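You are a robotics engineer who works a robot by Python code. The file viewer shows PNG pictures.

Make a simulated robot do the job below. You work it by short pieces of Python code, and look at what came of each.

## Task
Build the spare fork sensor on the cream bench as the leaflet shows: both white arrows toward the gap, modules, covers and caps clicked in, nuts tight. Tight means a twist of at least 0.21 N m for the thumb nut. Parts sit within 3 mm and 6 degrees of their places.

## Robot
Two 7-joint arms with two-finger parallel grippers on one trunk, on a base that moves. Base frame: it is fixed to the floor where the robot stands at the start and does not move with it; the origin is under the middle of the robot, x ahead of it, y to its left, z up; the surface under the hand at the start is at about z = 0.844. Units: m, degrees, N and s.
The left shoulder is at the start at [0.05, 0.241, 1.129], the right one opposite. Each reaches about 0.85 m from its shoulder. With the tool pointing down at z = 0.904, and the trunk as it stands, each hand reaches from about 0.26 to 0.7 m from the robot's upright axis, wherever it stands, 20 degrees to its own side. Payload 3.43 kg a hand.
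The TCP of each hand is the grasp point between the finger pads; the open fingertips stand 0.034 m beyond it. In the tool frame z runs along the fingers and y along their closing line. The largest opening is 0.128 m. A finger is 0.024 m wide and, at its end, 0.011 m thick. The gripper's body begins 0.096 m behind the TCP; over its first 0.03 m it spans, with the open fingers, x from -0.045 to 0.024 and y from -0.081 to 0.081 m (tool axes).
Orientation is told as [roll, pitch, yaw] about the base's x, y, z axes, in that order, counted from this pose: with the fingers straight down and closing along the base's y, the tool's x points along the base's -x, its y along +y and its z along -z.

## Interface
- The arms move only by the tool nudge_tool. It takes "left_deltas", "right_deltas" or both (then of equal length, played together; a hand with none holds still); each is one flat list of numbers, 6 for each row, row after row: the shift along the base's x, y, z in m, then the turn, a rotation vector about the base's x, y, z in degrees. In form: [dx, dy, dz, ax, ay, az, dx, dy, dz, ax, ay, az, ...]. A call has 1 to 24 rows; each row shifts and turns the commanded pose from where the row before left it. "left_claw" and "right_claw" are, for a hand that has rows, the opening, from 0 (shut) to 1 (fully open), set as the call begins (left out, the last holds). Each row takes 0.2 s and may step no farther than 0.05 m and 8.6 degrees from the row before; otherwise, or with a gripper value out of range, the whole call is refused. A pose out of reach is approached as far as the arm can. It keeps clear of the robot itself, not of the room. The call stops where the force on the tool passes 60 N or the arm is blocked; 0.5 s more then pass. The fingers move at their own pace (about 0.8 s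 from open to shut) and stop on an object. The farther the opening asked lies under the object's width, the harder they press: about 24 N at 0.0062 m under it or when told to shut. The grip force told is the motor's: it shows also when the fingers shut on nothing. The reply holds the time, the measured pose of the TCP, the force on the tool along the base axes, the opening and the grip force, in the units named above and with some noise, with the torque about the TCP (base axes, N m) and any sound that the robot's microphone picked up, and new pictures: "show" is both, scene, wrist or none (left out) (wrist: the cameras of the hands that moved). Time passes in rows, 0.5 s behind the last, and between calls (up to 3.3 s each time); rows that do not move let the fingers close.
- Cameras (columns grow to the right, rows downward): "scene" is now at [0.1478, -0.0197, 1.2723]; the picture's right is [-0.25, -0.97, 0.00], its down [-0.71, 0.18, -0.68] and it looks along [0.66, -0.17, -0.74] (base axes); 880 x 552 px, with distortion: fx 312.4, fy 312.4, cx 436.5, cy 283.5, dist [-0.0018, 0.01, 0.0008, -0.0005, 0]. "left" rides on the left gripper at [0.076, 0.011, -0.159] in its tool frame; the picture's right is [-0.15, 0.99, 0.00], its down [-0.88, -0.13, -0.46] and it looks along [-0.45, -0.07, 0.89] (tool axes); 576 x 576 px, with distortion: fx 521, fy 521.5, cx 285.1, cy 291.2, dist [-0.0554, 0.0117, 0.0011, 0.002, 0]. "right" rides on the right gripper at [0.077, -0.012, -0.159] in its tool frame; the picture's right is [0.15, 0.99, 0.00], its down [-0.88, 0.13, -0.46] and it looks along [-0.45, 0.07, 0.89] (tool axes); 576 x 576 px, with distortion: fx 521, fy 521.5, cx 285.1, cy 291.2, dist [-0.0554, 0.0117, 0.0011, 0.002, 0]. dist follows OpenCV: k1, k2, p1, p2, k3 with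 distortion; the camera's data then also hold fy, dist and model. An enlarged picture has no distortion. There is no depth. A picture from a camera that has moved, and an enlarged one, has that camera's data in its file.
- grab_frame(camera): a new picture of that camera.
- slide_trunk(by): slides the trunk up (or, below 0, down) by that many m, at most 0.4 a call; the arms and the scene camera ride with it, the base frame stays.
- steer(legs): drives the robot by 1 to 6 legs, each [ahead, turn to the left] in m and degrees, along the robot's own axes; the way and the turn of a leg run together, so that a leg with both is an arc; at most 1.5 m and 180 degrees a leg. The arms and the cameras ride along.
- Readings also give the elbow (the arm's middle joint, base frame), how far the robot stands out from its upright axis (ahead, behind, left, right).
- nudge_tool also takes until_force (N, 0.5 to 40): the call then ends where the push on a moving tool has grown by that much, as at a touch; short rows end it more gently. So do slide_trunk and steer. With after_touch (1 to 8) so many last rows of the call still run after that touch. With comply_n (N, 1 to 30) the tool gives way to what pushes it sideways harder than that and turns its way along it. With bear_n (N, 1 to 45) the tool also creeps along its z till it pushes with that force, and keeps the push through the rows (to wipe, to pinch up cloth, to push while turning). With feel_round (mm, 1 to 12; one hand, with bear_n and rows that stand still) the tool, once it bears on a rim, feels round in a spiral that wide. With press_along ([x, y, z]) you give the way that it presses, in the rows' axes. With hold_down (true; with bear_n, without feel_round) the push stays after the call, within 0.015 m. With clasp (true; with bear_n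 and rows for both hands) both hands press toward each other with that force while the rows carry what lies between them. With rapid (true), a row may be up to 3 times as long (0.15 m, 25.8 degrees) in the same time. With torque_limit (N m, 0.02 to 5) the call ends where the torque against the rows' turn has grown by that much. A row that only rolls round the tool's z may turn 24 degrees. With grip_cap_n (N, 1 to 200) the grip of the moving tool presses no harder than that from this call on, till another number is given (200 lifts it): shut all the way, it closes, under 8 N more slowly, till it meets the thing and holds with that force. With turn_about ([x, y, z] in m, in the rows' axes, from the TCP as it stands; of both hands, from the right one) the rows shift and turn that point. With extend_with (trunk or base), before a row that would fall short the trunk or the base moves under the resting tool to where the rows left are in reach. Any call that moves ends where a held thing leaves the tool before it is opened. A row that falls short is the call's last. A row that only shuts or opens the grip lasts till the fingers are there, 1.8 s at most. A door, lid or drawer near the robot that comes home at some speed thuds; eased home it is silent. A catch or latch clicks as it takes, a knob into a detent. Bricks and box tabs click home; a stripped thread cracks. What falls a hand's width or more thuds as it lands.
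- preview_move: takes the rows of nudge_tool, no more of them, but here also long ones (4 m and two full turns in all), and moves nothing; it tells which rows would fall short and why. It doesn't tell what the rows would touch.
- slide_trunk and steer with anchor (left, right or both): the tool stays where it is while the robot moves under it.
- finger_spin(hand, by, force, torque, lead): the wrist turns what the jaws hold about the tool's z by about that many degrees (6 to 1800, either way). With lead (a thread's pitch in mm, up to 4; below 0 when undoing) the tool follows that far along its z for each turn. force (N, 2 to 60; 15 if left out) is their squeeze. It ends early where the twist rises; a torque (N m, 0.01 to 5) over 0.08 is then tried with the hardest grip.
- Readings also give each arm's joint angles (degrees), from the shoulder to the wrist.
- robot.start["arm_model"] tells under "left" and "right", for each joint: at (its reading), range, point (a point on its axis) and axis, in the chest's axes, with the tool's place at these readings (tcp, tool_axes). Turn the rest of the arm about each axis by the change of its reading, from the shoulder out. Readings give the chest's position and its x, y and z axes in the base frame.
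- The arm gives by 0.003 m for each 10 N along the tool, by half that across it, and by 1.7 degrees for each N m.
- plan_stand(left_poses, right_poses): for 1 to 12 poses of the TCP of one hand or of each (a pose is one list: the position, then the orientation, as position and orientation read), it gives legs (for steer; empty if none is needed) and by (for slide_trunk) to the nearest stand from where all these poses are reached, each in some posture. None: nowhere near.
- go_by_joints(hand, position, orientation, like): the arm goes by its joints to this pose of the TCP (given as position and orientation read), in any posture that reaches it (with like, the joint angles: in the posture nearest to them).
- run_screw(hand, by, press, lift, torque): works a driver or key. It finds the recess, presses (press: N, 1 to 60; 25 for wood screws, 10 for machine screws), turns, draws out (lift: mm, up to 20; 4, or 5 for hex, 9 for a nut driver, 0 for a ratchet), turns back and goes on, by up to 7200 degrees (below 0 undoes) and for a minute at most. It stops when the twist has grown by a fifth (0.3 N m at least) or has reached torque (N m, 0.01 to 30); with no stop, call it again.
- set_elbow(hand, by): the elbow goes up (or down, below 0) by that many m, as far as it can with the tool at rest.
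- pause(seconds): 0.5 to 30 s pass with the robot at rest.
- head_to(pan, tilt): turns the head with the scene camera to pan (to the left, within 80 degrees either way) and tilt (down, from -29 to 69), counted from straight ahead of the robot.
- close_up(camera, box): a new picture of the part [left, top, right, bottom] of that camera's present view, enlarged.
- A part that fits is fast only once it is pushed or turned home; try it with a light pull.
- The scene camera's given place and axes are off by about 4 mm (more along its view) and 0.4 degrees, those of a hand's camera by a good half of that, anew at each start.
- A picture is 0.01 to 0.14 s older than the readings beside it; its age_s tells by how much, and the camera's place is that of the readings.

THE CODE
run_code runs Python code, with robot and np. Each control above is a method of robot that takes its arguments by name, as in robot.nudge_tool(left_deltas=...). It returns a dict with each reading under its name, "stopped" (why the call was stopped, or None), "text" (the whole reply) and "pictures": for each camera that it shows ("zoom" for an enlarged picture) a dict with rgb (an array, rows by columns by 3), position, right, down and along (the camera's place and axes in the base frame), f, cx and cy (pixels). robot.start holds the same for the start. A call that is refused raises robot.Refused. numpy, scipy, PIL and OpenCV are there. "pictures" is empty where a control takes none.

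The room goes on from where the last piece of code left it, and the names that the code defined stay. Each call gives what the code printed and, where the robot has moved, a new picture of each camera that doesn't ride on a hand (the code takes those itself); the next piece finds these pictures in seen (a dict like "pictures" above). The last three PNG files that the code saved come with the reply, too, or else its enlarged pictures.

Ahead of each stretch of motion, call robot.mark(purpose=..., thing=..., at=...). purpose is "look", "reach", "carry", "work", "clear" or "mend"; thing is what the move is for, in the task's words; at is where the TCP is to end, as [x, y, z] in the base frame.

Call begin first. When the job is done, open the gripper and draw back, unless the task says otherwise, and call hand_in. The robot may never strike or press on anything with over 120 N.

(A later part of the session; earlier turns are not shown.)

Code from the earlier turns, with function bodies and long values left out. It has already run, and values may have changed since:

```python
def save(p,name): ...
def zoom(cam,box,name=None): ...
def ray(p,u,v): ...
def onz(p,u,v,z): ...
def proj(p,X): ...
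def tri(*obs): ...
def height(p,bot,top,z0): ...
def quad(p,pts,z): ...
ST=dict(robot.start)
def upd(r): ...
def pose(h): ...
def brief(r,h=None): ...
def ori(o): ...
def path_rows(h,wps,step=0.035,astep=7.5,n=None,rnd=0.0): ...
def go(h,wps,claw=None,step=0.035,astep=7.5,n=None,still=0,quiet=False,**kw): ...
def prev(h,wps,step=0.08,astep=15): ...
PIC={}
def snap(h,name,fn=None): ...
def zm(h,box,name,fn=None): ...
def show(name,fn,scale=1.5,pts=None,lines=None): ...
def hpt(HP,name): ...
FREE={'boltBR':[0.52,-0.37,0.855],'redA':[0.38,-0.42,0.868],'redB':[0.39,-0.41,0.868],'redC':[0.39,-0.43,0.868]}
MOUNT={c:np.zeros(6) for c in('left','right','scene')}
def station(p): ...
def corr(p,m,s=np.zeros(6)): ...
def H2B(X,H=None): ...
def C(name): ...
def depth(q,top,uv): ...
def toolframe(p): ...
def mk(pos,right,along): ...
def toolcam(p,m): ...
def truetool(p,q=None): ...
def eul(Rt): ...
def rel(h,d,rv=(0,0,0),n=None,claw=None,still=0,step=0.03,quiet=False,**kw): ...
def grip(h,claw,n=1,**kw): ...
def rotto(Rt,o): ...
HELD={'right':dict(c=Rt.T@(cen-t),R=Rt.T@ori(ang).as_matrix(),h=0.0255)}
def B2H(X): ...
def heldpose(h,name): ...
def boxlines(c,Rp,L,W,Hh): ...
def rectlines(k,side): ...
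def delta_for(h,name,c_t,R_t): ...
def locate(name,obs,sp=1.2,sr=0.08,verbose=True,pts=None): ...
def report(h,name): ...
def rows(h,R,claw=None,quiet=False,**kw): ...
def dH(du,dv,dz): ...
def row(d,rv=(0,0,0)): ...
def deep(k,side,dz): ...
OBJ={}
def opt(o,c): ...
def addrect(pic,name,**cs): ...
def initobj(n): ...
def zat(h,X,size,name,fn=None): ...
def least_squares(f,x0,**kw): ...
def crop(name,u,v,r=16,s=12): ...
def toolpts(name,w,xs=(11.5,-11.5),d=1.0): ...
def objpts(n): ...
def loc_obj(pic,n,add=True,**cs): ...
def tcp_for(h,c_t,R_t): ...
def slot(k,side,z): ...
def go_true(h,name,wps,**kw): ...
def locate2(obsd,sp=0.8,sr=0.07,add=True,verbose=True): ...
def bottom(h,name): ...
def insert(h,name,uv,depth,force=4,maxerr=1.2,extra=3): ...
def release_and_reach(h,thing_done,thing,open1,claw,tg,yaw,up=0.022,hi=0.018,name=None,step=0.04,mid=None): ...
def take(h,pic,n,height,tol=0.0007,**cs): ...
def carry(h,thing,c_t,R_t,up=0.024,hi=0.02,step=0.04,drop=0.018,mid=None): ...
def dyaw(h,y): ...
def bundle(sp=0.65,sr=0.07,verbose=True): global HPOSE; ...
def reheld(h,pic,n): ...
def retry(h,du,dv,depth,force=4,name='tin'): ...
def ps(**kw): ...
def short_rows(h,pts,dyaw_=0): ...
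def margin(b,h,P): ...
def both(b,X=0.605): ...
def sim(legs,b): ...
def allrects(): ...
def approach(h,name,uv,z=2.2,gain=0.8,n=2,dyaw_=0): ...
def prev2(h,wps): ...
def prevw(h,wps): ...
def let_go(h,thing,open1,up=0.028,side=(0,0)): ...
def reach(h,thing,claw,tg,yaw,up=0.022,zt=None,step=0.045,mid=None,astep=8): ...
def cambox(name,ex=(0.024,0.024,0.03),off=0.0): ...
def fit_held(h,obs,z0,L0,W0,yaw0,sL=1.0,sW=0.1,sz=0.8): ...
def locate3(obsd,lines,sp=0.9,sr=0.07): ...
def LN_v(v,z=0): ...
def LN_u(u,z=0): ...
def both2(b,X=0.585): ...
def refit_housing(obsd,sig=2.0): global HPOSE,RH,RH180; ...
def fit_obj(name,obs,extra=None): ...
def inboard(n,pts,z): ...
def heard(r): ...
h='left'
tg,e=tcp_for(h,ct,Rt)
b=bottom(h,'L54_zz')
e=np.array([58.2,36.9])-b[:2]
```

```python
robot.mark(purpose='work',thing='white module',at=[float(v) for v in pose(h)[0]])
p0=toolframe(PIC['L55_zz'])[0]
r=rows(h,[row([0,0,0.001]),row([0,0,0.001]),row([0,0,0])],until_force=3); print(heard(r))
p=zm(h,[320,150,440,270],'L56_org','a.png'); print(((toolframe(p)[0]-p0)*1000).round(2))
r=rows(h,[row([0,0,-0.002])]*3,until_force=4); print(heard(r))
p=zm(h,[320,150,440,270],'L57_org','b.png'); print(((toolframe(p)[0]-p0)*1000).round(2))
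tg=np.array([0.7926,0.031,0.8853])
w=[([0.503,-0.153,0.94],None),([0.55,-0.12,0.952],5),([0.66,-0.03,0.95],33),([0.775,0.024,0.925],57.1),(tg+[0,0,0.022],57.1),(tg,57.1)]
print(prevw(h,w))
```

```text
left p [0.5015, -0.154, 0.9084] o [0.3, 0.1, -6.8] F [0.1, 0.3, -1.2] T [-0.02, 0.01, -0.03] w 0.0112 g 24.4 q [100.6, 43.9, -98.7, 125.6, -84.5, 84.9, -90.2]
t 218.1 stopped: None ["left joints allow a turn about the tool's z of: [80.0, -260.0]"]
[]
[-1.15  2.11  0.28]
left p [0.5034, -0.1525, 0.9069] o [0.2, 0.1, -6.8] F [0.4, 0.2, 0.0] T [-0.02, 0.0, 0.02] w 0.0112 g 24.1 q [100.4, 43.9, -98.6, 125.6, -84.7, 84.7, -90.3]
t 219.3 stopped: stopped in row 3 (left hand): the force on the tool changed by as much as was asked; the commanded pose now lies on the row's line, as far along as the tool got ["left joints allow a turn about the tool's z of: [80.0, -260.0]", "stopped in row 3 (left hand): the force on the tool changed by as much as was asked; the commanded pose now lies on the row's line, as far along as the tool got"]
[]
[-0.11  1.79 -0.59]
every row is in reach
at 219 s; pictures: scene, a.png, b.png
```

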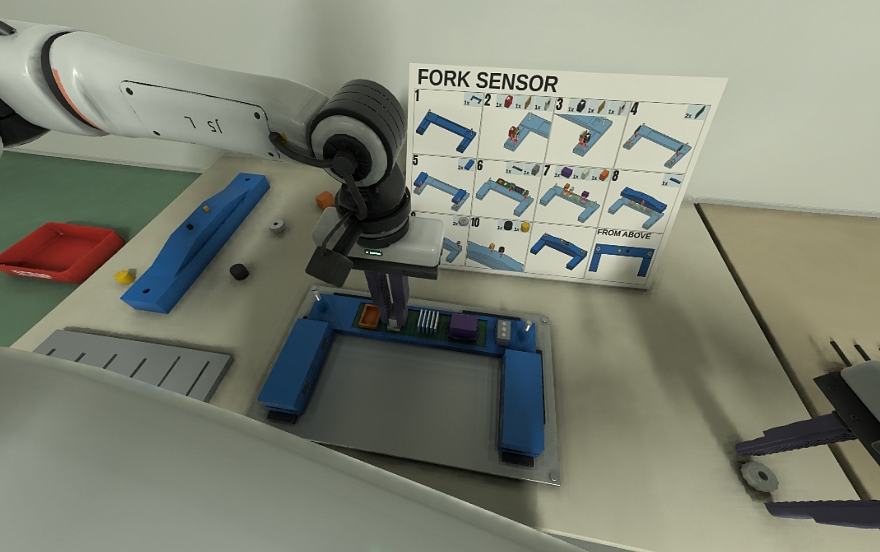

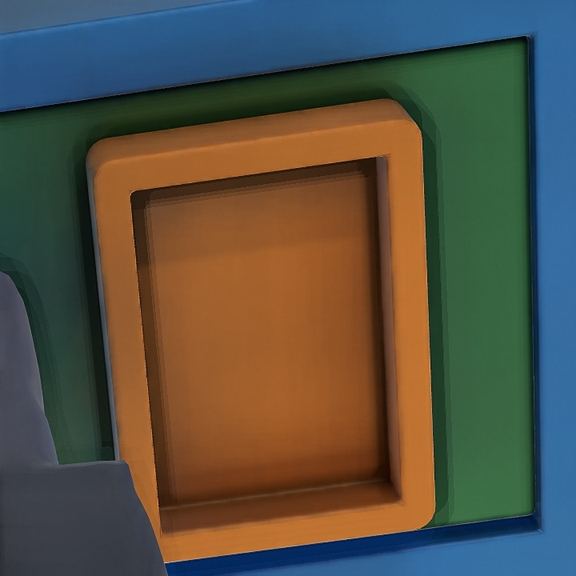

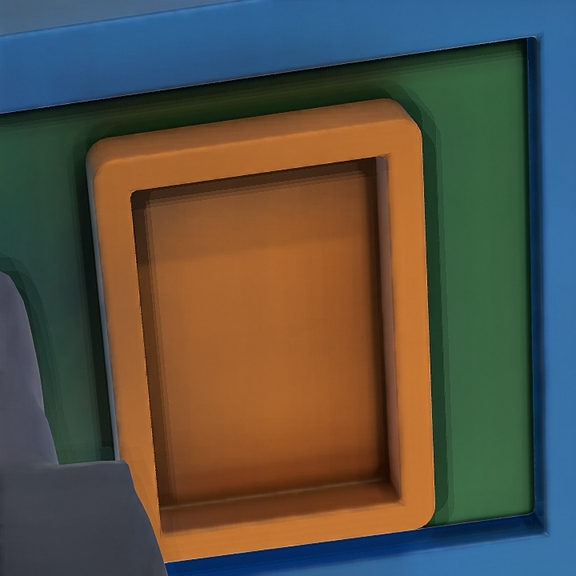

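```python
let_go(h,'white module',0.17,up=0.03)
snap(h,'L58','b.png')
tg=np.array([0.7926,0.031,0.8853])
robot.mark(purpose='reach',thing='orange module',at=[float(v) for v in tg])
w=[([0.55,-0.12,0.952],5),([0.66,-0.03,0.95],33),([0.775,0.024,0.925],57.1),(tg+[0,0,0.022],57.1),(tg,57.1)]
go_true(h,'L58',w,claw=0.36,step=0.045,still=1)
snap(h,'L59','a.png'); zm(h,[205,150,365,310],'L59_z','c.png')
```

```text
left p [0.7945, 0.03, 0.8835] o [0.2, 0.0, 57.1] F [-0.4, -0.1, 1.0] T [-0.04, -0.04, -0.02] w 0.046 g 0.1 q [93.3, 44.4, -99.0, 55.7, -84.3, 86.0, -96.4]
t 223.5 stopped: None ["left joints allow a turn about the tool's z of: [70.0, -270.0]"]
at 223 s; pictures: scene, b.png, a.png, c.png
```

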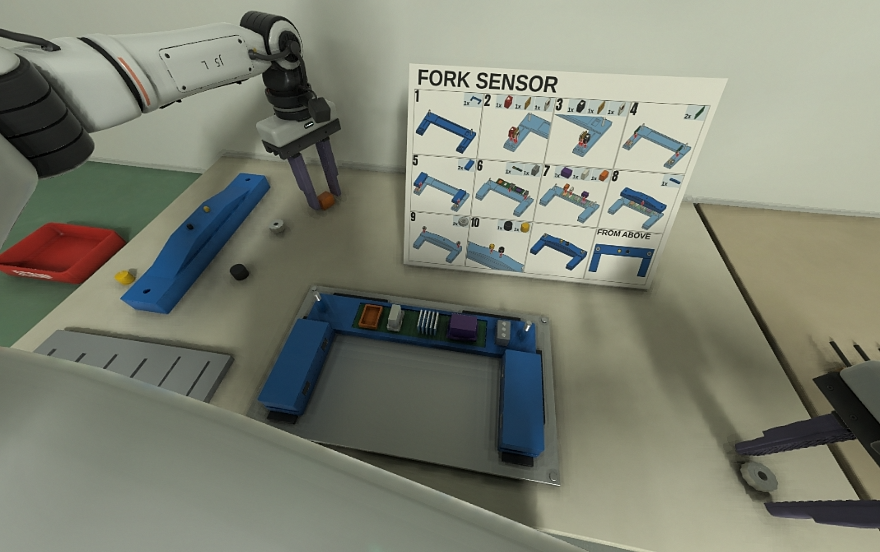

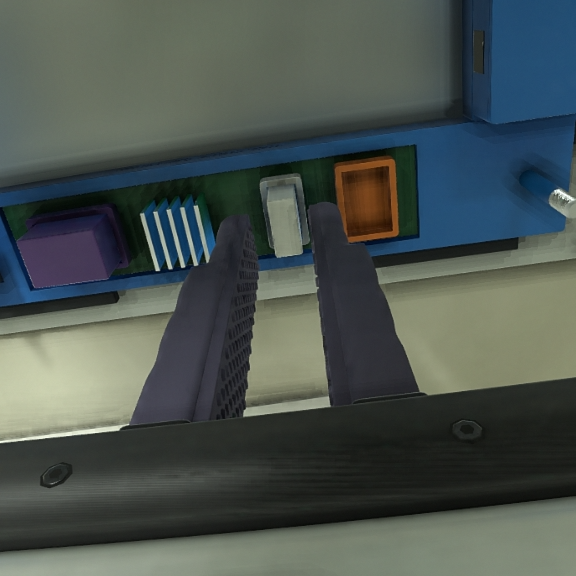

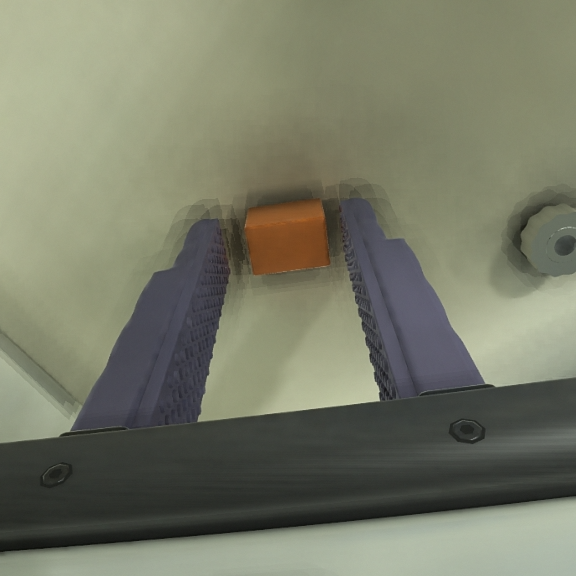

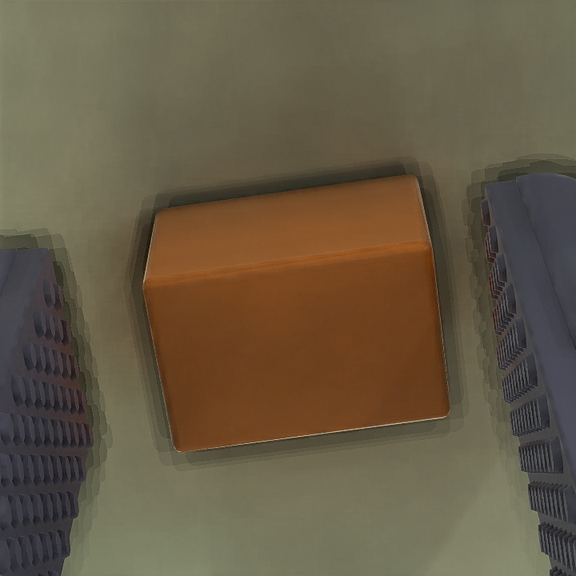

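```python
x,c,Rr=fit_held(h,[('L59_z','fr',(143,281)),('L59_z','fl',(431,239)),('L59_z','br',(177,453)),('L59_z','bl',(451,416))],862.4,20,30,57.1)
if abs(c[1])>0.0012:
    rel(h,truetool(PIC['L59_z'])[1]@np.array([0,c[1]*0.85,0]),n=1,still=1,claw=0.28)
grip(h,0)
zm(h,[205,150,365,310],'L60_z','a.png'); zm(h,[476,190,576,290],'L60_nut','b.png')
```

```text
rect [790.71  30.85 861.63  57.07  19.95  29.93] res [-0.8 -0.3  0.4  0.4 -0.9  0.4  1.4 -0.3] in tool [ 0.45  2.06 22.52] tool [ 0.15  0.1  57.06]
left p [0.7923, 0.0329, 0.8858] o [0.1, 0.0, 57.1] F [-1.0, 1.0, -0.7] T [0.03, 0.0, 0.02] w 0.036 g 0.1 q [93.4, 45.0, -99.0, 56.7, -84.4, 85.9, -96.0]
t 224.1 stopped: None ["left joints allow a turn about the tool's z of: [70.0, -270.0]"]
left p [0.7923, 0.0328, 0.8858] o [0.1, 0.0, 57.1] F [0.3, 0.3, 0.0] T [0.0, -0.02, 0.0] w 0.0287 g 24.2 q [93.3, 45.0, -99.0, 56.7, -84.4, 85.9, -96.0]
t 224.7 stopped: None ["left joints allow a turn about the tool's z of: [70.0, -270.0]"]
at 225 s; pictures: scene, a.png, b.png
```

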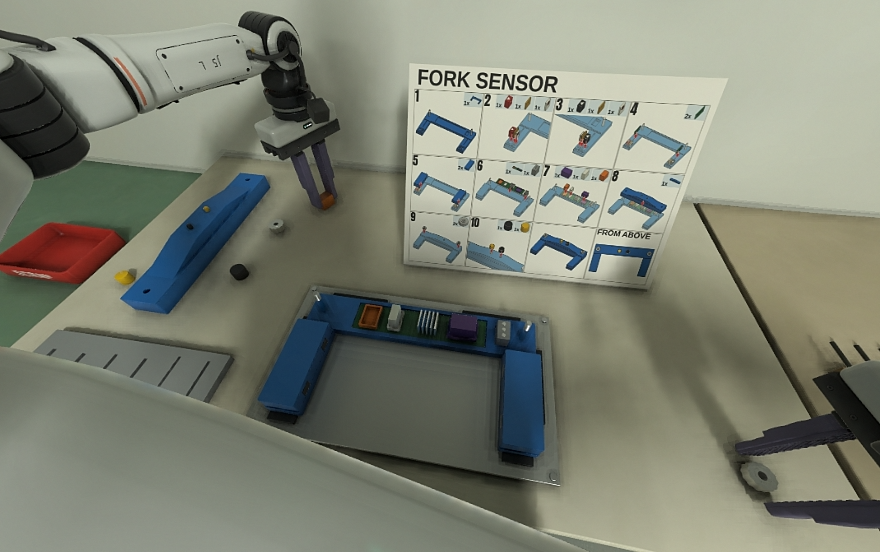

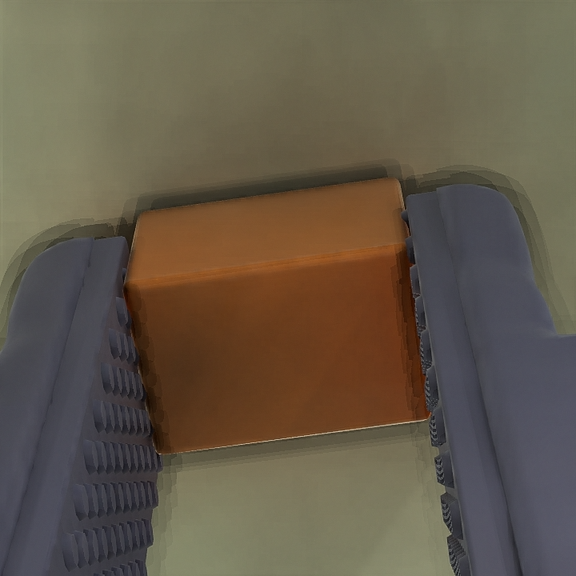

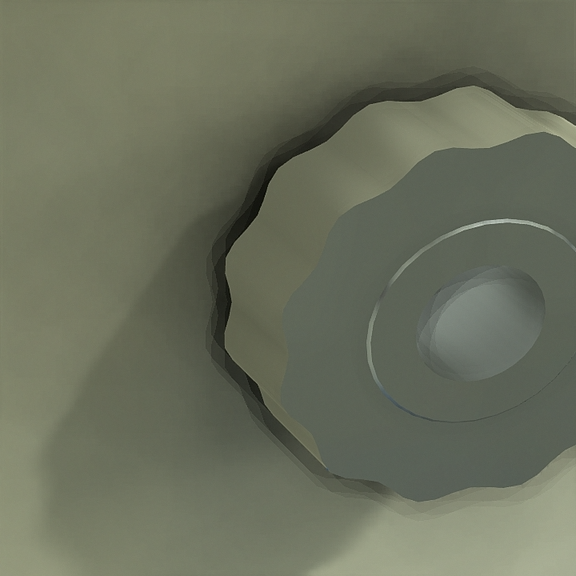

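```python
x,c,Rr=fit_held(h,[('L60_z','fr',(124,283)),('L60_z','fl',(410,241)),('L60_z','br',(158,455)),('L60_z','bl',(431,418))],862.4,20,30,57.1)
HELD[h]=dict(c=c,R=Rr,h=0.0226)
print(proj(C('L60_z'),np.array([opt(x,'fr'),opt(x,'fl')])-[0,0,0.0226]).round(0))
sk=OBJ['sk_org']; ct=sk[:3]/1000+[0,0,0.0226+0.007]+dH(0,-0.6,0); Rt=ori(sk[3]+90).as_matrix()
tg,e=tcp_for(h,ct,Rt); print(tg,e)
snap(h,'_tmp'); p0=pose(h)[0]
robot.mark(purpose='carry',thing='orange module',at=[float(v) for v in tg-[0,0,0.012]])
w=[(p0+[0,0,0.022],None),([0.76,0.02,0.93],[0,0,60]),([0.60,-0.07,0.948],[0,0,76]),(tg+[0.014,0.004,0.024],list(e)),(tg+[0,0,0.008],list(e)),(tg,list(e))]
print(prevw(h,w))
go_true(h,'_tmp',w,still=1,step=0.042)
snap(h,'L61','a.png'); zm(h,[225,155,345,275],'L61_zz','b.png')
```

```text
rect [791.45  30.72 861.73  57.03  20.06  29.94] res [-1.2 -0.4  0.4  0.6 -0.4  0.2  1.2 -0.3] in tool [ 0.15 -0.08 23.43] tool [ 0.18  0.08 57.04]
[[138. 212.]
 [398. 175.]]
[ 0.5087 -0.1151  0.9192] [ 0.1785  0.0765 82.8668]
every row is in reach
left p [0.5097, -0.1136, 0.9192] o [0.0, 0.0, 82.5] F [-0.8, 0.3, -0.5] T [0.0, -0.01, 0.01] w 0.0287 g 24.6 q [105.0, 52.2, -101.0, 128.4, -82.3, 85.0, -6.7]
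t 227.5 stopped: None ["left joints allow a turn about the tool's z of: [160.0, -180.0]"]
at 228 s; pictures: scene, a.png, b.png
```

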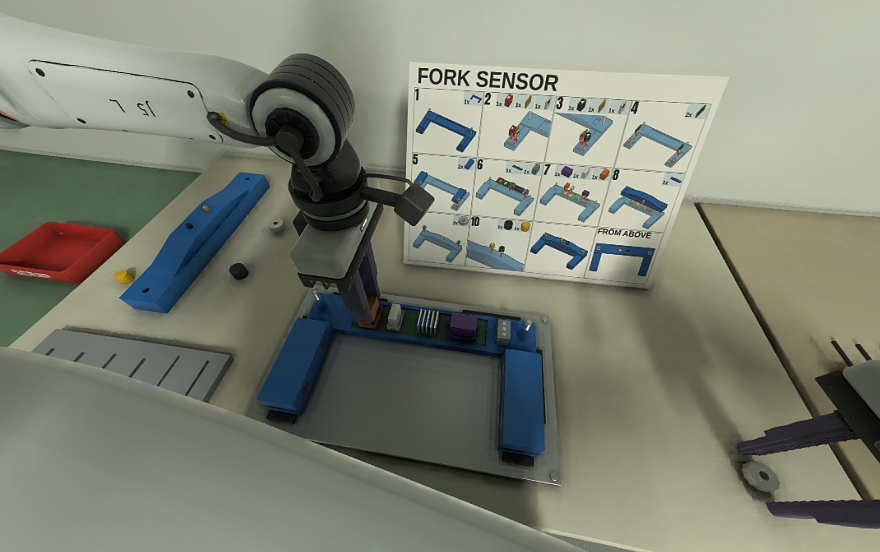

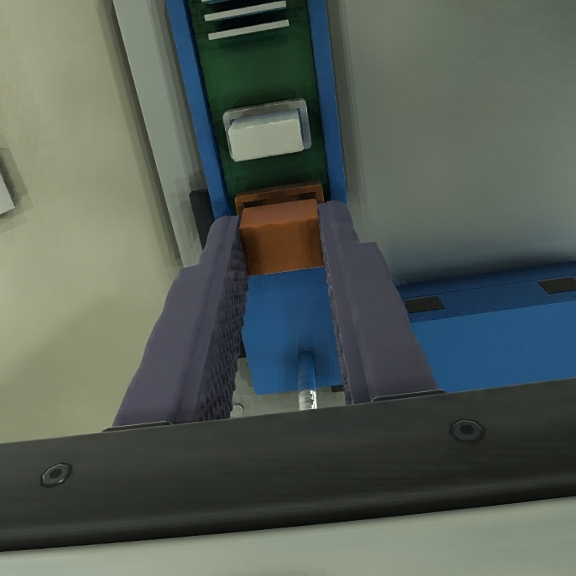

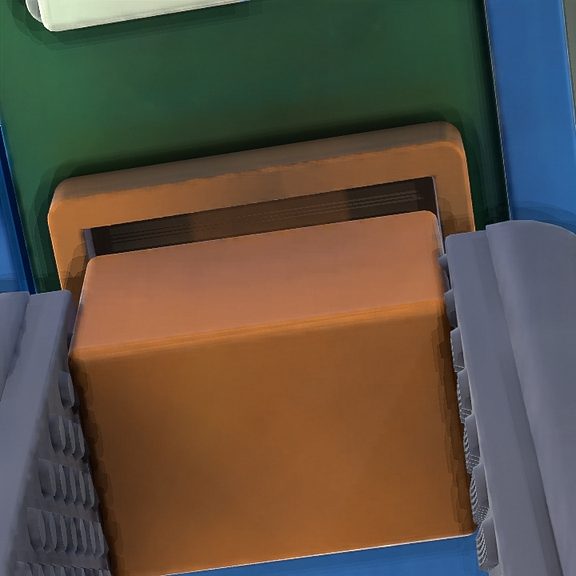

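```python
locate2({'L61_zz':{'sk_org:br':(82,230),'sk_org:fr':(435.5,175)}},add=False)
report(h,'L61_zz')
robot.mark(purpose='carry',thing='orange module',at=[float(v) for v in tg-[0,0,0.012]])
approach(h,'L61_zz',(57.97,74.9),z=7.6,gain=0.85,dyaw_=0.2)
zm(h,[225,155,345,275],'L62_zz','a.png')
```

```text
station [ 0.41  0.4   0.11  0.01  0.   -0.05] res px [-0.1 -1.   0.1  1.1]
tool [ 0.5085 -0.1145  0.9187] [-0.1   0.14 82.56] | bottom in H [57.87 74.84 11.2 ] rot in H [-0.28  0.07 89.52]
cmd [ 0.09  0.04 -3.6 ]
left p [0.5094, -0.1136, 0.9154] o [0.1, 0.1, 83.0] F [-0.1, -0.4, 0.0] T [0.01, -0.01, -0.01] w 0.0287 g 23.7 q [104.5, 52.1, -101.3, 128.3, -82.8, 84.7, -6.3]
t 228.3 stopped: None ["left joints allow a turn about the tool's z of: [160.0, -180.0]"]
at 228 s; pictures: scene, a.png
```

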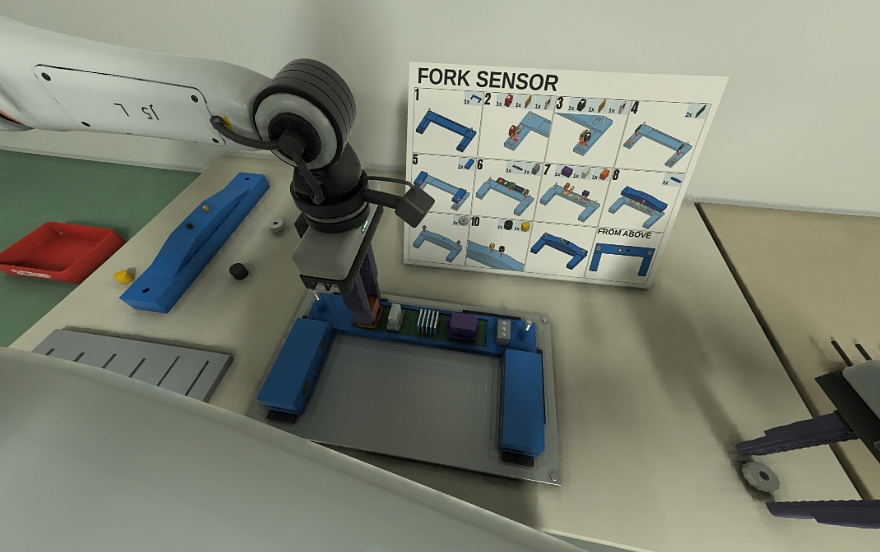

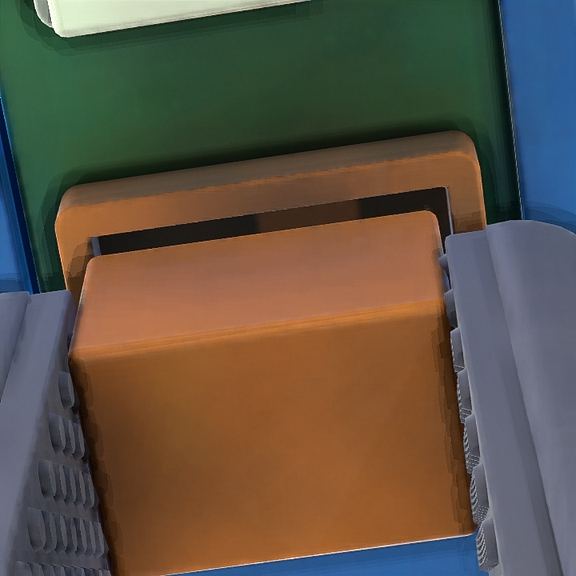

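```python
locate2({'L62_zz':{'sk_org:br':(89,238),'sk_org:fr':(449,186)}},add=False)
report(h,'L62_zz')
b=bottom(h,'L62_zz'); e=np.array([57.97,74.9])-b[:2]; print(e)
if np.abs(e).max()<1.3:
    p0=toolframe(PIC['L62_zz'])[0]
    robot.mark(purpose='work',thing='orange module',at=[float(v) for v in pose(h)[0]-[0,0,0.008]])
    r=rows(h,[row(dH(e[0]*0.85,e[1]*0.85,-0.7))]+[row(dH(0,0,-2))]*9,until_force=8)
    print(heard(r))
    p=zm(h,[225,155,345,275],'L63_zz','a.png'); print(((toolframe(p)[0]-p0)*1000).round(2)); zm(h,[190,70,350,230],'L63_w','b.png')
```

```text
station [-0.41  1.26  0.65  0.03  0.02 -0.01] res px [-0.2 -0.4  0.3  0.4]
tool [ 0.5095 -0.1144  0.9147] [-0.02  0.11 83.  ] | bottom in H [58.78 75.11  7.16] rot in H [-0.2   0.04 89.96]
[-0.8066 -0.2133]
left p [0.5093, -0.115, 0.9079] o [0.0, 0.0, 83.0] F [0.5, 0.7, 0.5] T [0.01, 0.02, -0.03] w 0.0287 g 24.1 q [103.4, 52.1, -101.8, 128.5, -84.3, 84.0, -6.1]
t 230.5 stopped: stopped in row 8 (left hand): the force on the tool changed by as much as was asked; the commanded pose now lies on the row's line, as far along as the tool got ["left joints allow a turn about the tool's z of: [160.0, -180.0]", 'heard: snap', "stopped in row 8 (left hand): the force on the tool changed by as much as was asked; the commanded pose now lies on the row's line, as far along as the tool got"]
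['heard: snap']
[-1.04  0.56 -7.18]
at 230 s; pictures: scene, a.png, b.png
```

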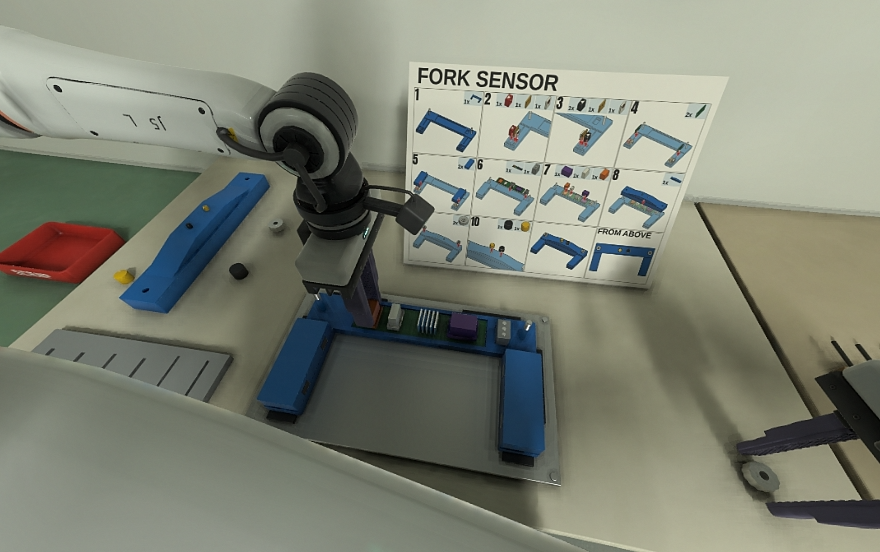

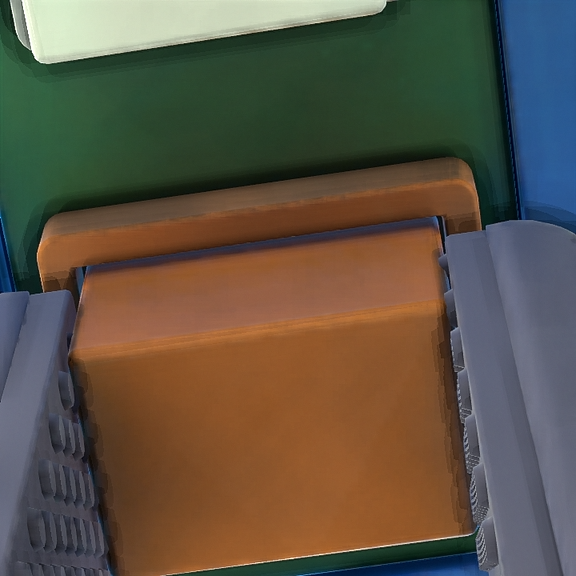

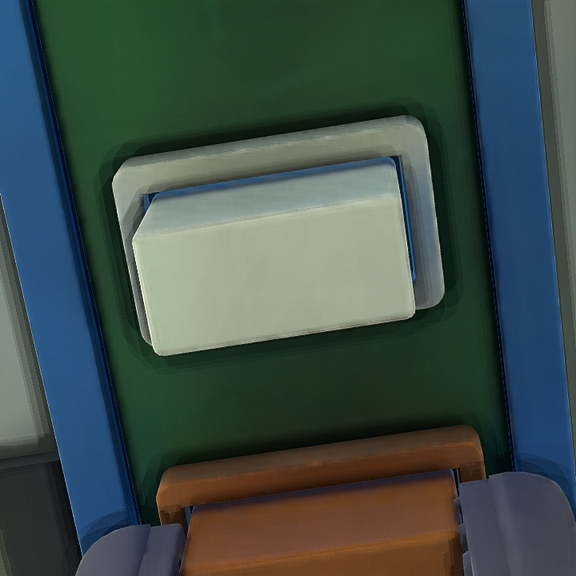

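```python
robot.mark(purpose='work',thing='orange module',at=[float(v) for v in pose(h)[0]])
r=rows(h,[row([0,0,0.001]),row([0,0,0.001]),row([0,0,0])],until_force=3); print(heard(r))
p=zm(h,[190,70,350,230],'L64_w','a.png')
r=rows(h,[row([0,0,-0.002])]*3,until_force=4); print(heard(r))
p=zm(h,[190,70,350,230],'L65_w','b.png')
zat('scene',np.array([0.67,0.225,0.86]),130,'S46_cover','c.png')
```

```text
left p [0.5095, -0.1139, 0.9082] o [0.1, 0.0, 83.1] F [-0.3, -0.8, -2.0] T [0.07, 0.06, -0.01] w 0.0287 g 23.8 q [103.5, 52.1, -101.7, 128.3, -84.1, 84.2, -6.2]
t 231.5 stopped: None ["left joints allow a turn about the tool's z of: [160.0, -180.0]"]
[]
left p [0.5102, -0.1145, 0.9065] o [0.0, 0.0, 83.0] F [-0.6, 0.9, 0.2] T [0.05, 0.03, -0.02] w 0.0287 g 24.0 q [103.2, 52.1, -101.7, 128.3, -84.3, 84.1, -6.2]
t 232.7 stopped: stopped in row 3 (left hand): the force on the tool changed by as much as was asked; the commanded pose now lies on the row's line, as far along as the tool got ["left joints allow a turn about the tool's z of: [160.0, -180.0]", "stopped in row 3 (left hand): the force on the tool changed by as much as was asked; the commanded pose now lies on the row's line, as far along as the tool got"]
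[]
at 233 s; pictures: scene, a.png, b.png, c.png
```

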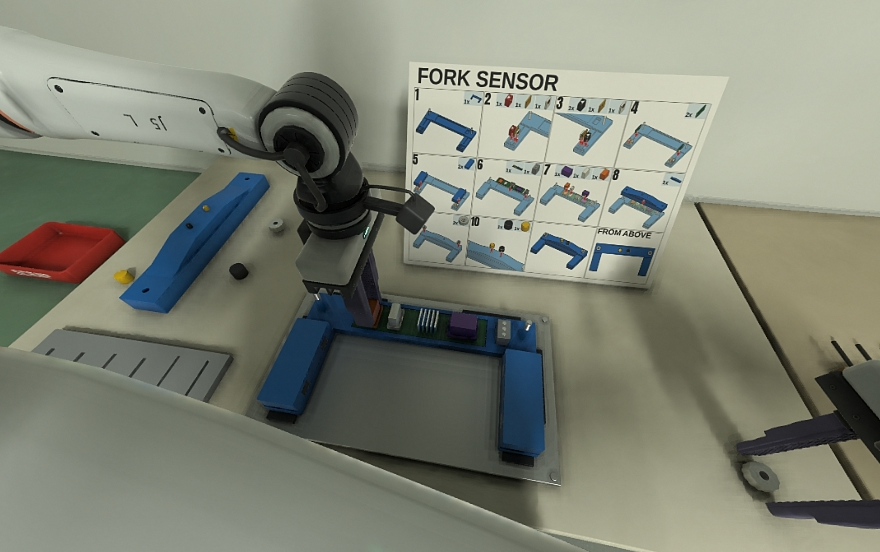

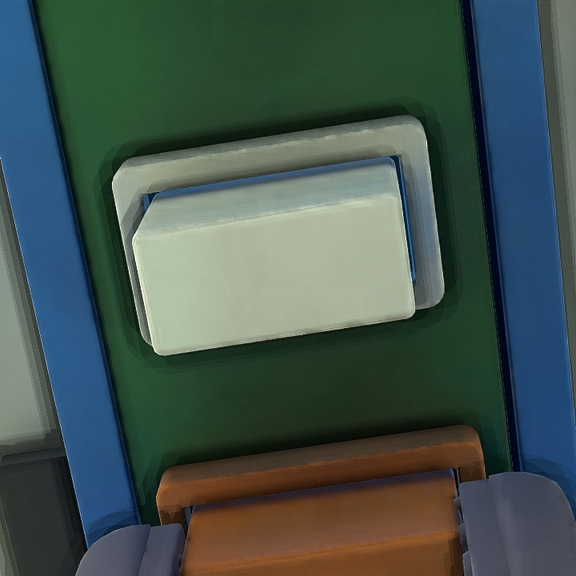

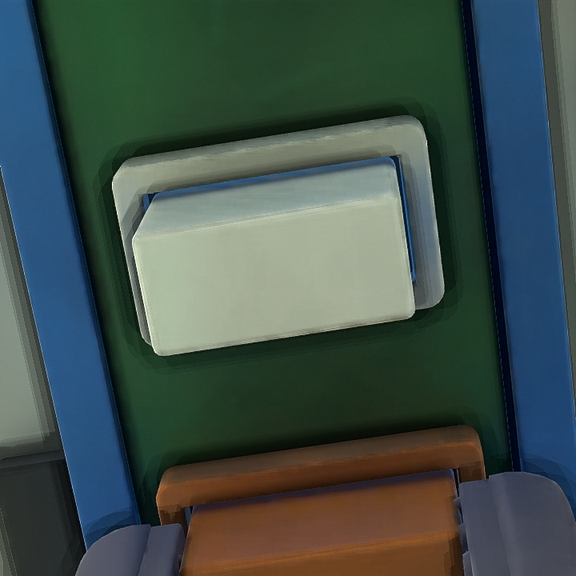

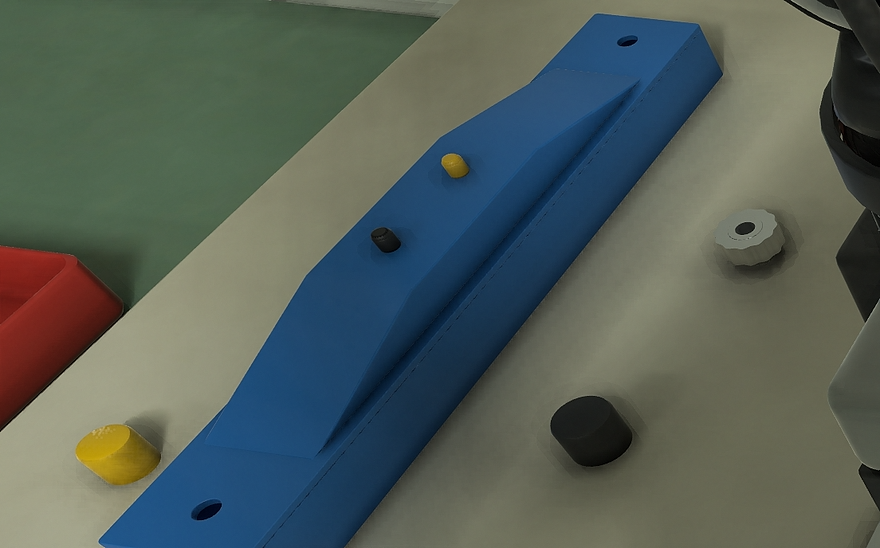

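```python
zat('scene',np.array([0.535,0.236,0.86]),50,'S46_near','a.png')
zat('scene',np.array([0.81,0.21,0.865]),36,'S46_far','b.png')
zat('scene',np.array([0.67,0.225,0.875]),56,'S46_mid','c.png')
```

```text
at 233 s; pictures: a.png, b.png, c.png
```

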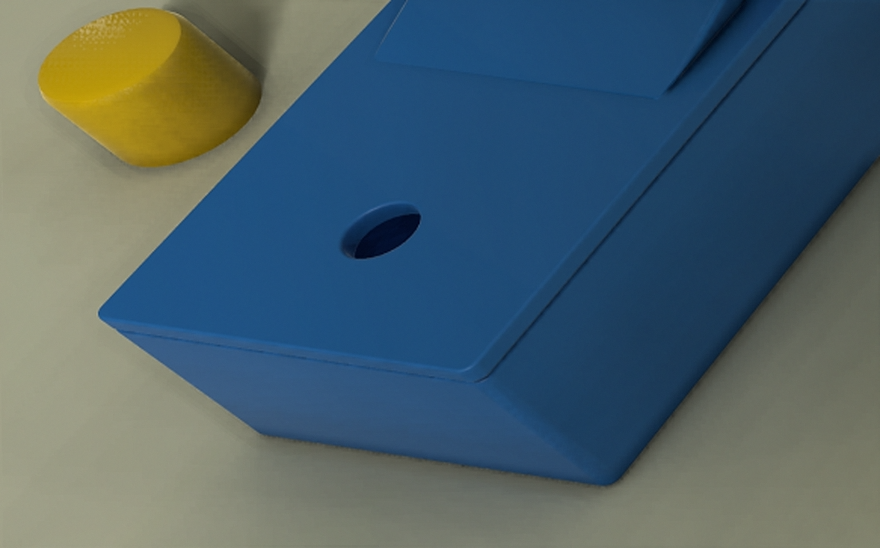

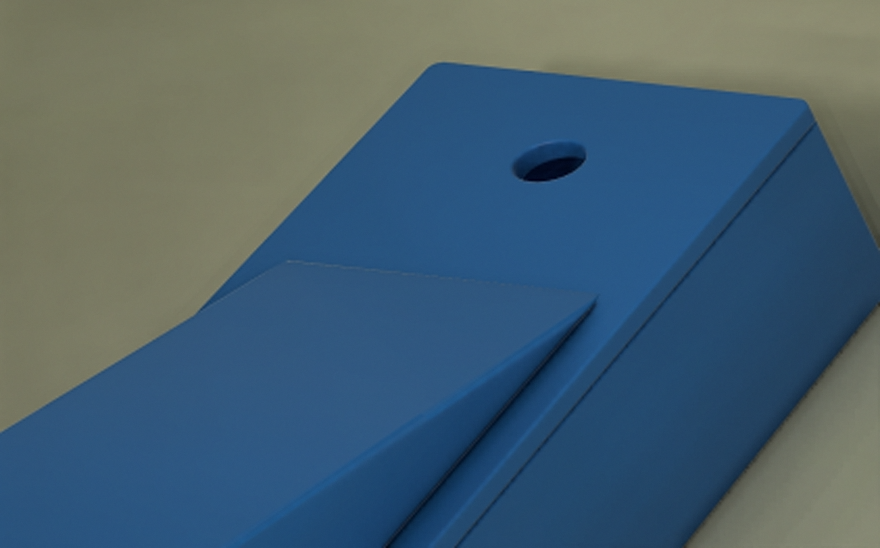

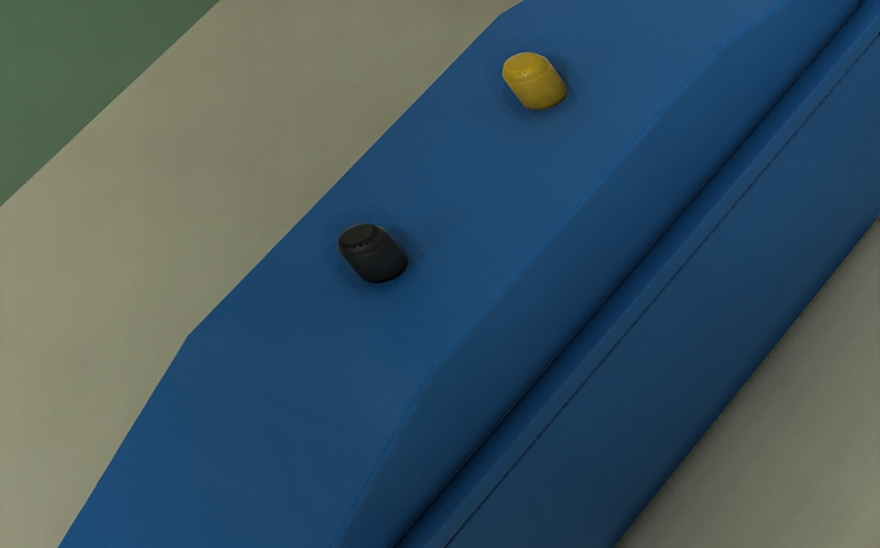

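```python
show(C('L32'),'a.png',1.6); show(C('L32_posts'),'b.png',1.0); show(C('L32_hole'),'c.png',1.0)
print([n for n in PIC if n.startswith('L0')], FREE.keys())
```

```text
['L0', 'L0_0', 'L0_1', 'L0_2', 'L0_3'] dict_keys(['boltBR', 'redA', 'redB', 'redC', 'cvh1', 'blkA', 'blkB', 'blkC', 'r2A', 'r2B', 'r2C', 'b2A', 'b2B', 'b2C', 'boltFL', 'boltFR', 'boltBL', 'nutR'])
at 233 s; pictures: a.png, b.png, c.png
```

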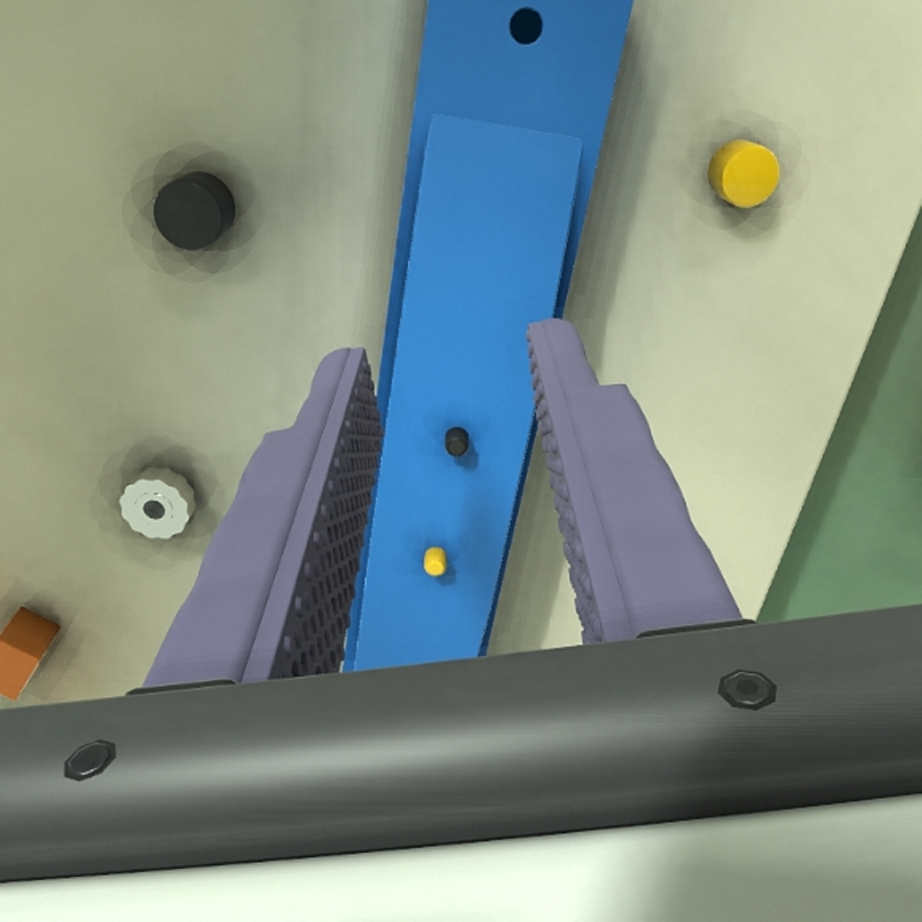

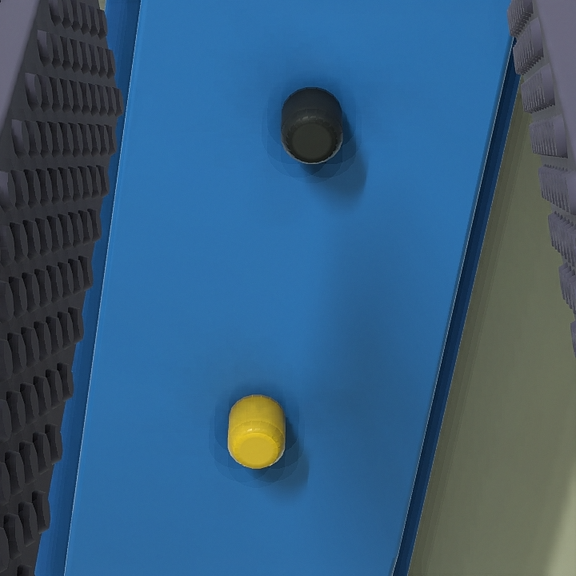

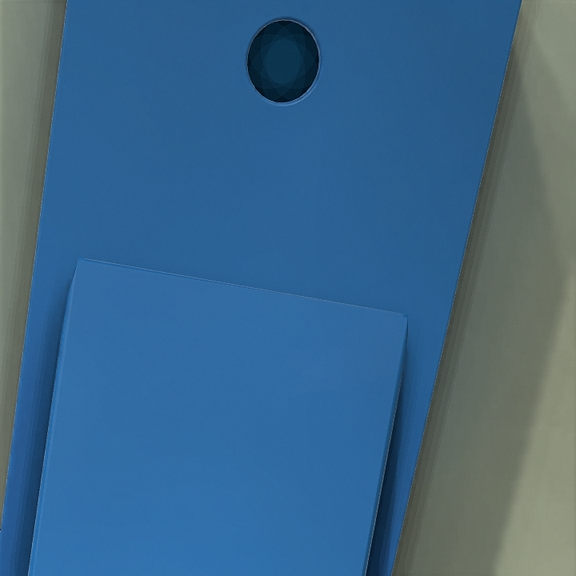

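```python
CV=dict(Lh=149.2,Lc=169,Wc=31,Hc=27,Lr=115,Wr=23,Lt=55,Hr=15,ap=24,Hp=10)
def cvpt(D,k):
    t,e,s=(k.split('.')+['',''])[:3]; a={'n':-1,'f':1}[e]; b={'l':1,'r':-1,'':0}[s]
    return np.array({'hole':[a*D['Lh'],0,0],'top':[a*D['Lc'],b*D['Wc'],0],'bot':[a*D['Lc'],b*D['Wc'],-D['Hc']],
      'rb':[a*D['Lr'],b*D['Wr'],0],'rt':[a*D['Lt'],b*D['Wr'],D['Hr']],'post':[a*D['ap'],0,D['Hr']+D['Hp']]}[t],float)/1000
cvobs={'S46_near':{'hole.n':(380,230),'top.n.l':(96,316),'top.n.r':(472,376),'bot.n.r':(616,490),'bot.n.l':(260,437),'rb.n.l':(375,61),'rb.n.r':(663,98)},
 'S46_far':{'hole.f':(549,161),'top.f.l':(432,61),'top.f.r':(809,100),'rb.f.l':(286,261),'rb.f.r':(596,296)},
 'S46_mid':{'post.n':(358,235),'post.f':(526,64),'rt.n.l':(188,336),'rt.n.r':(433,374),'rt.f.l':(499,15),'rt.f.r':(722,43)},
 'L32_hole':{'hole.n':(284,61),'rb.n.r':(78,259),'rb.n.l':(408,315)},
 'L32_posts':{'post.n':(313,141),'post.f':(256,450)}}
keys=list(CV)
def fcv(x):
    D=dict(zip(keys,x[4:14])); R=ori(x[3]); r=[]
    for n,o in cvobs.items():
        s=x[14:20] if n[0]=='S' else x[20:26]
        p=corr(PIC[n],MOUNT[PIC[n]['cam']],s)
        X=np.array([x[:3]/1000+R.apply(cvpt(D,k)) for k in o])
        r.append(((proj(p,X)-np.array(list(o.values())))/1.5).ravel())
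    sg=np.r_[1.2,1.2,1.2,.12,.12,.12]
    return np.r_[np.concatenate(r),x[14:20]/sg,x[20:26]/sg,(D['Lh']-149.2)/0.3,(x[2]-D['Hc']-839.7)/0.7]
rr=least_squares(fcv,np.r_[675,225,867,-5,[CV[k] for k in keys],np.zeros(12)],loss='soft_l1',f_scale=2)
CV=dict(zip(keys,rr.x[4:14])); CVP=rr.x[:4].copy()
print(CVP.round(2),{k:round(v,2) for k,v in CV.items()},rr.x[14:].round(2)); print((rr.fun*1.5).round(1))
```

```text
[684.79 219.34 869.8   -6.77] {'Lh': np.float64(149.13), 'Lc': np.float64(168.79), 'Wc': np.float64(28.75), 'Hc': np.float64(30.28), 'Lr': np.float64(121.22), 'Wr': np.float64(23.14), 'Lt': np.float64(45.1), 'Hr': np.float64(16.76), 'ap': np.float64(24.08), 'Hp': np.float64(8.07)} [ 0.4  -0.02  0.92 -0.01  0.01 -0.04 -0.4   0.02 -0.35  0.    0.02  0.01]
[ 2.3  1.9 -1.1  1.5 -2.6 -3.   1.6 -0.1 -0.5 -1.2  0.2 -0.6 -1.5  2.3 -1.2 -0.5  0.  -0.2 -0.4 -0.2 -1.6  1.6  3.6  0.6  0.6  1.5 -4.  -0.4  3.
  0.8 -0.4 -6.9  2.5  0.3  1.1 -2.5  0.1 -0.5 -0.2 -0.2  0.1  1.1 -0.6 -0.6  0.7  0.1  0.5 -0.   1.1 -0.1  0.2 -0.5 -0.5  0.  -0.4  0.   0.3  0.1
 -0.3 -0.4]
at 233 s; pictures: none, as the robot has not moved
```

```python
tg=np.array([CVP[0]/1000,CVP[1]/1000,0.8858])
pl=H2B(np.array([0.0579,0,0.0]))
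print(pl)
for y0 in (-6.8,173.2):
    w=[([0.51,-0.114,0.94],None),([0.56,-0.05,0.96],83+(y0-83)*0.2),([0.66,0.17,0.96],83+(y0-83)*0.85),(tg+[0,0,0.05],y0),(tg,y0),(tg+[0,0,0.06],y0),([0.59,0.02,0.97],y0+45),(np.r_[pl[:2],0.965],y0+90),(np.r_[pl[:2],0.908],y0+90)]
    print(y0,prevw(h,w))
print(ST['left_elbow'] if 'left_elbow' in ST else list(ST))
```

```text
[ 0.4996 -0.189   0.8615]
-6.8 every row is in reach
173.2 every row is in reach
[0.491, 0.1855, 1.1721]
at 233 s; pictures: scene
```

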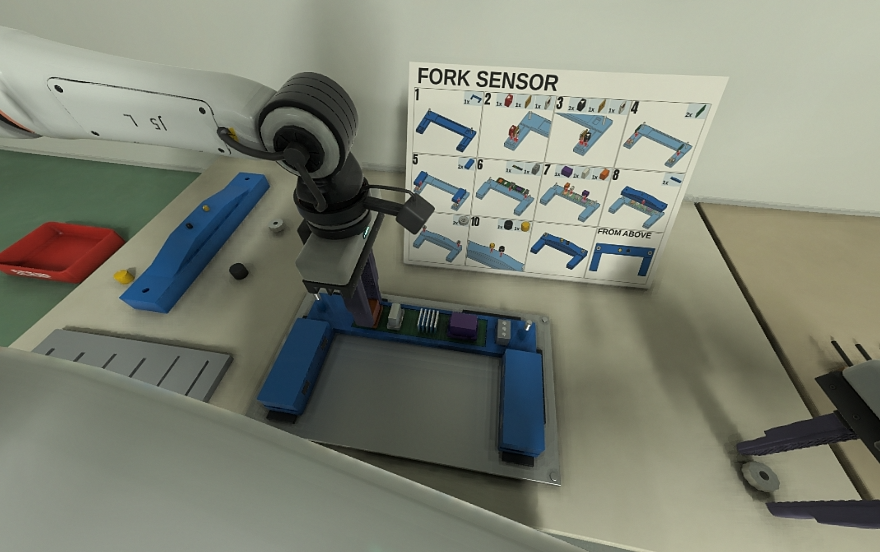

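```python
let_go(h,'orange module',0.30,up=0.03)
snap(h,'L66','b.png')
zm(h,[250,330,350,430],'L66_stud')
robot.mark(purpose='reach',thing='long cover',at=[float(v) for v in tg])
w=[([0.535,-0.08,0.958],72),([0.60,0.05,0.962],38),([0.67,0.19,0.955],-2),(tg+[0,0,0.045],-6.8),(tg+[0,0,0.012],-6.8)]
go_true(h,'L66',w,claw=0.58,step=0.045,astep=8,still=1)
snap(h,'L67','a.png'); zm(h,[205,150,365,310],'L67_z','c.png')
```

```text
left p [0.6871, 0.2193, 0.8962] o [-0.1, -0.2, -6.8] F [0.2, 0.2, 0.5] T [0.02, 0.01, 0.02] w 0.074 g 0.0 q [98.4, 79.4, -99.7, 80.4, -88.3, 88.6, -170.3]
t 237.8 stopped: None ["left joints allow a turn about the tool's z of: [0.0, -340.0]"]
at 238 s; pictures: scene, b.png, a.png, c.png
```

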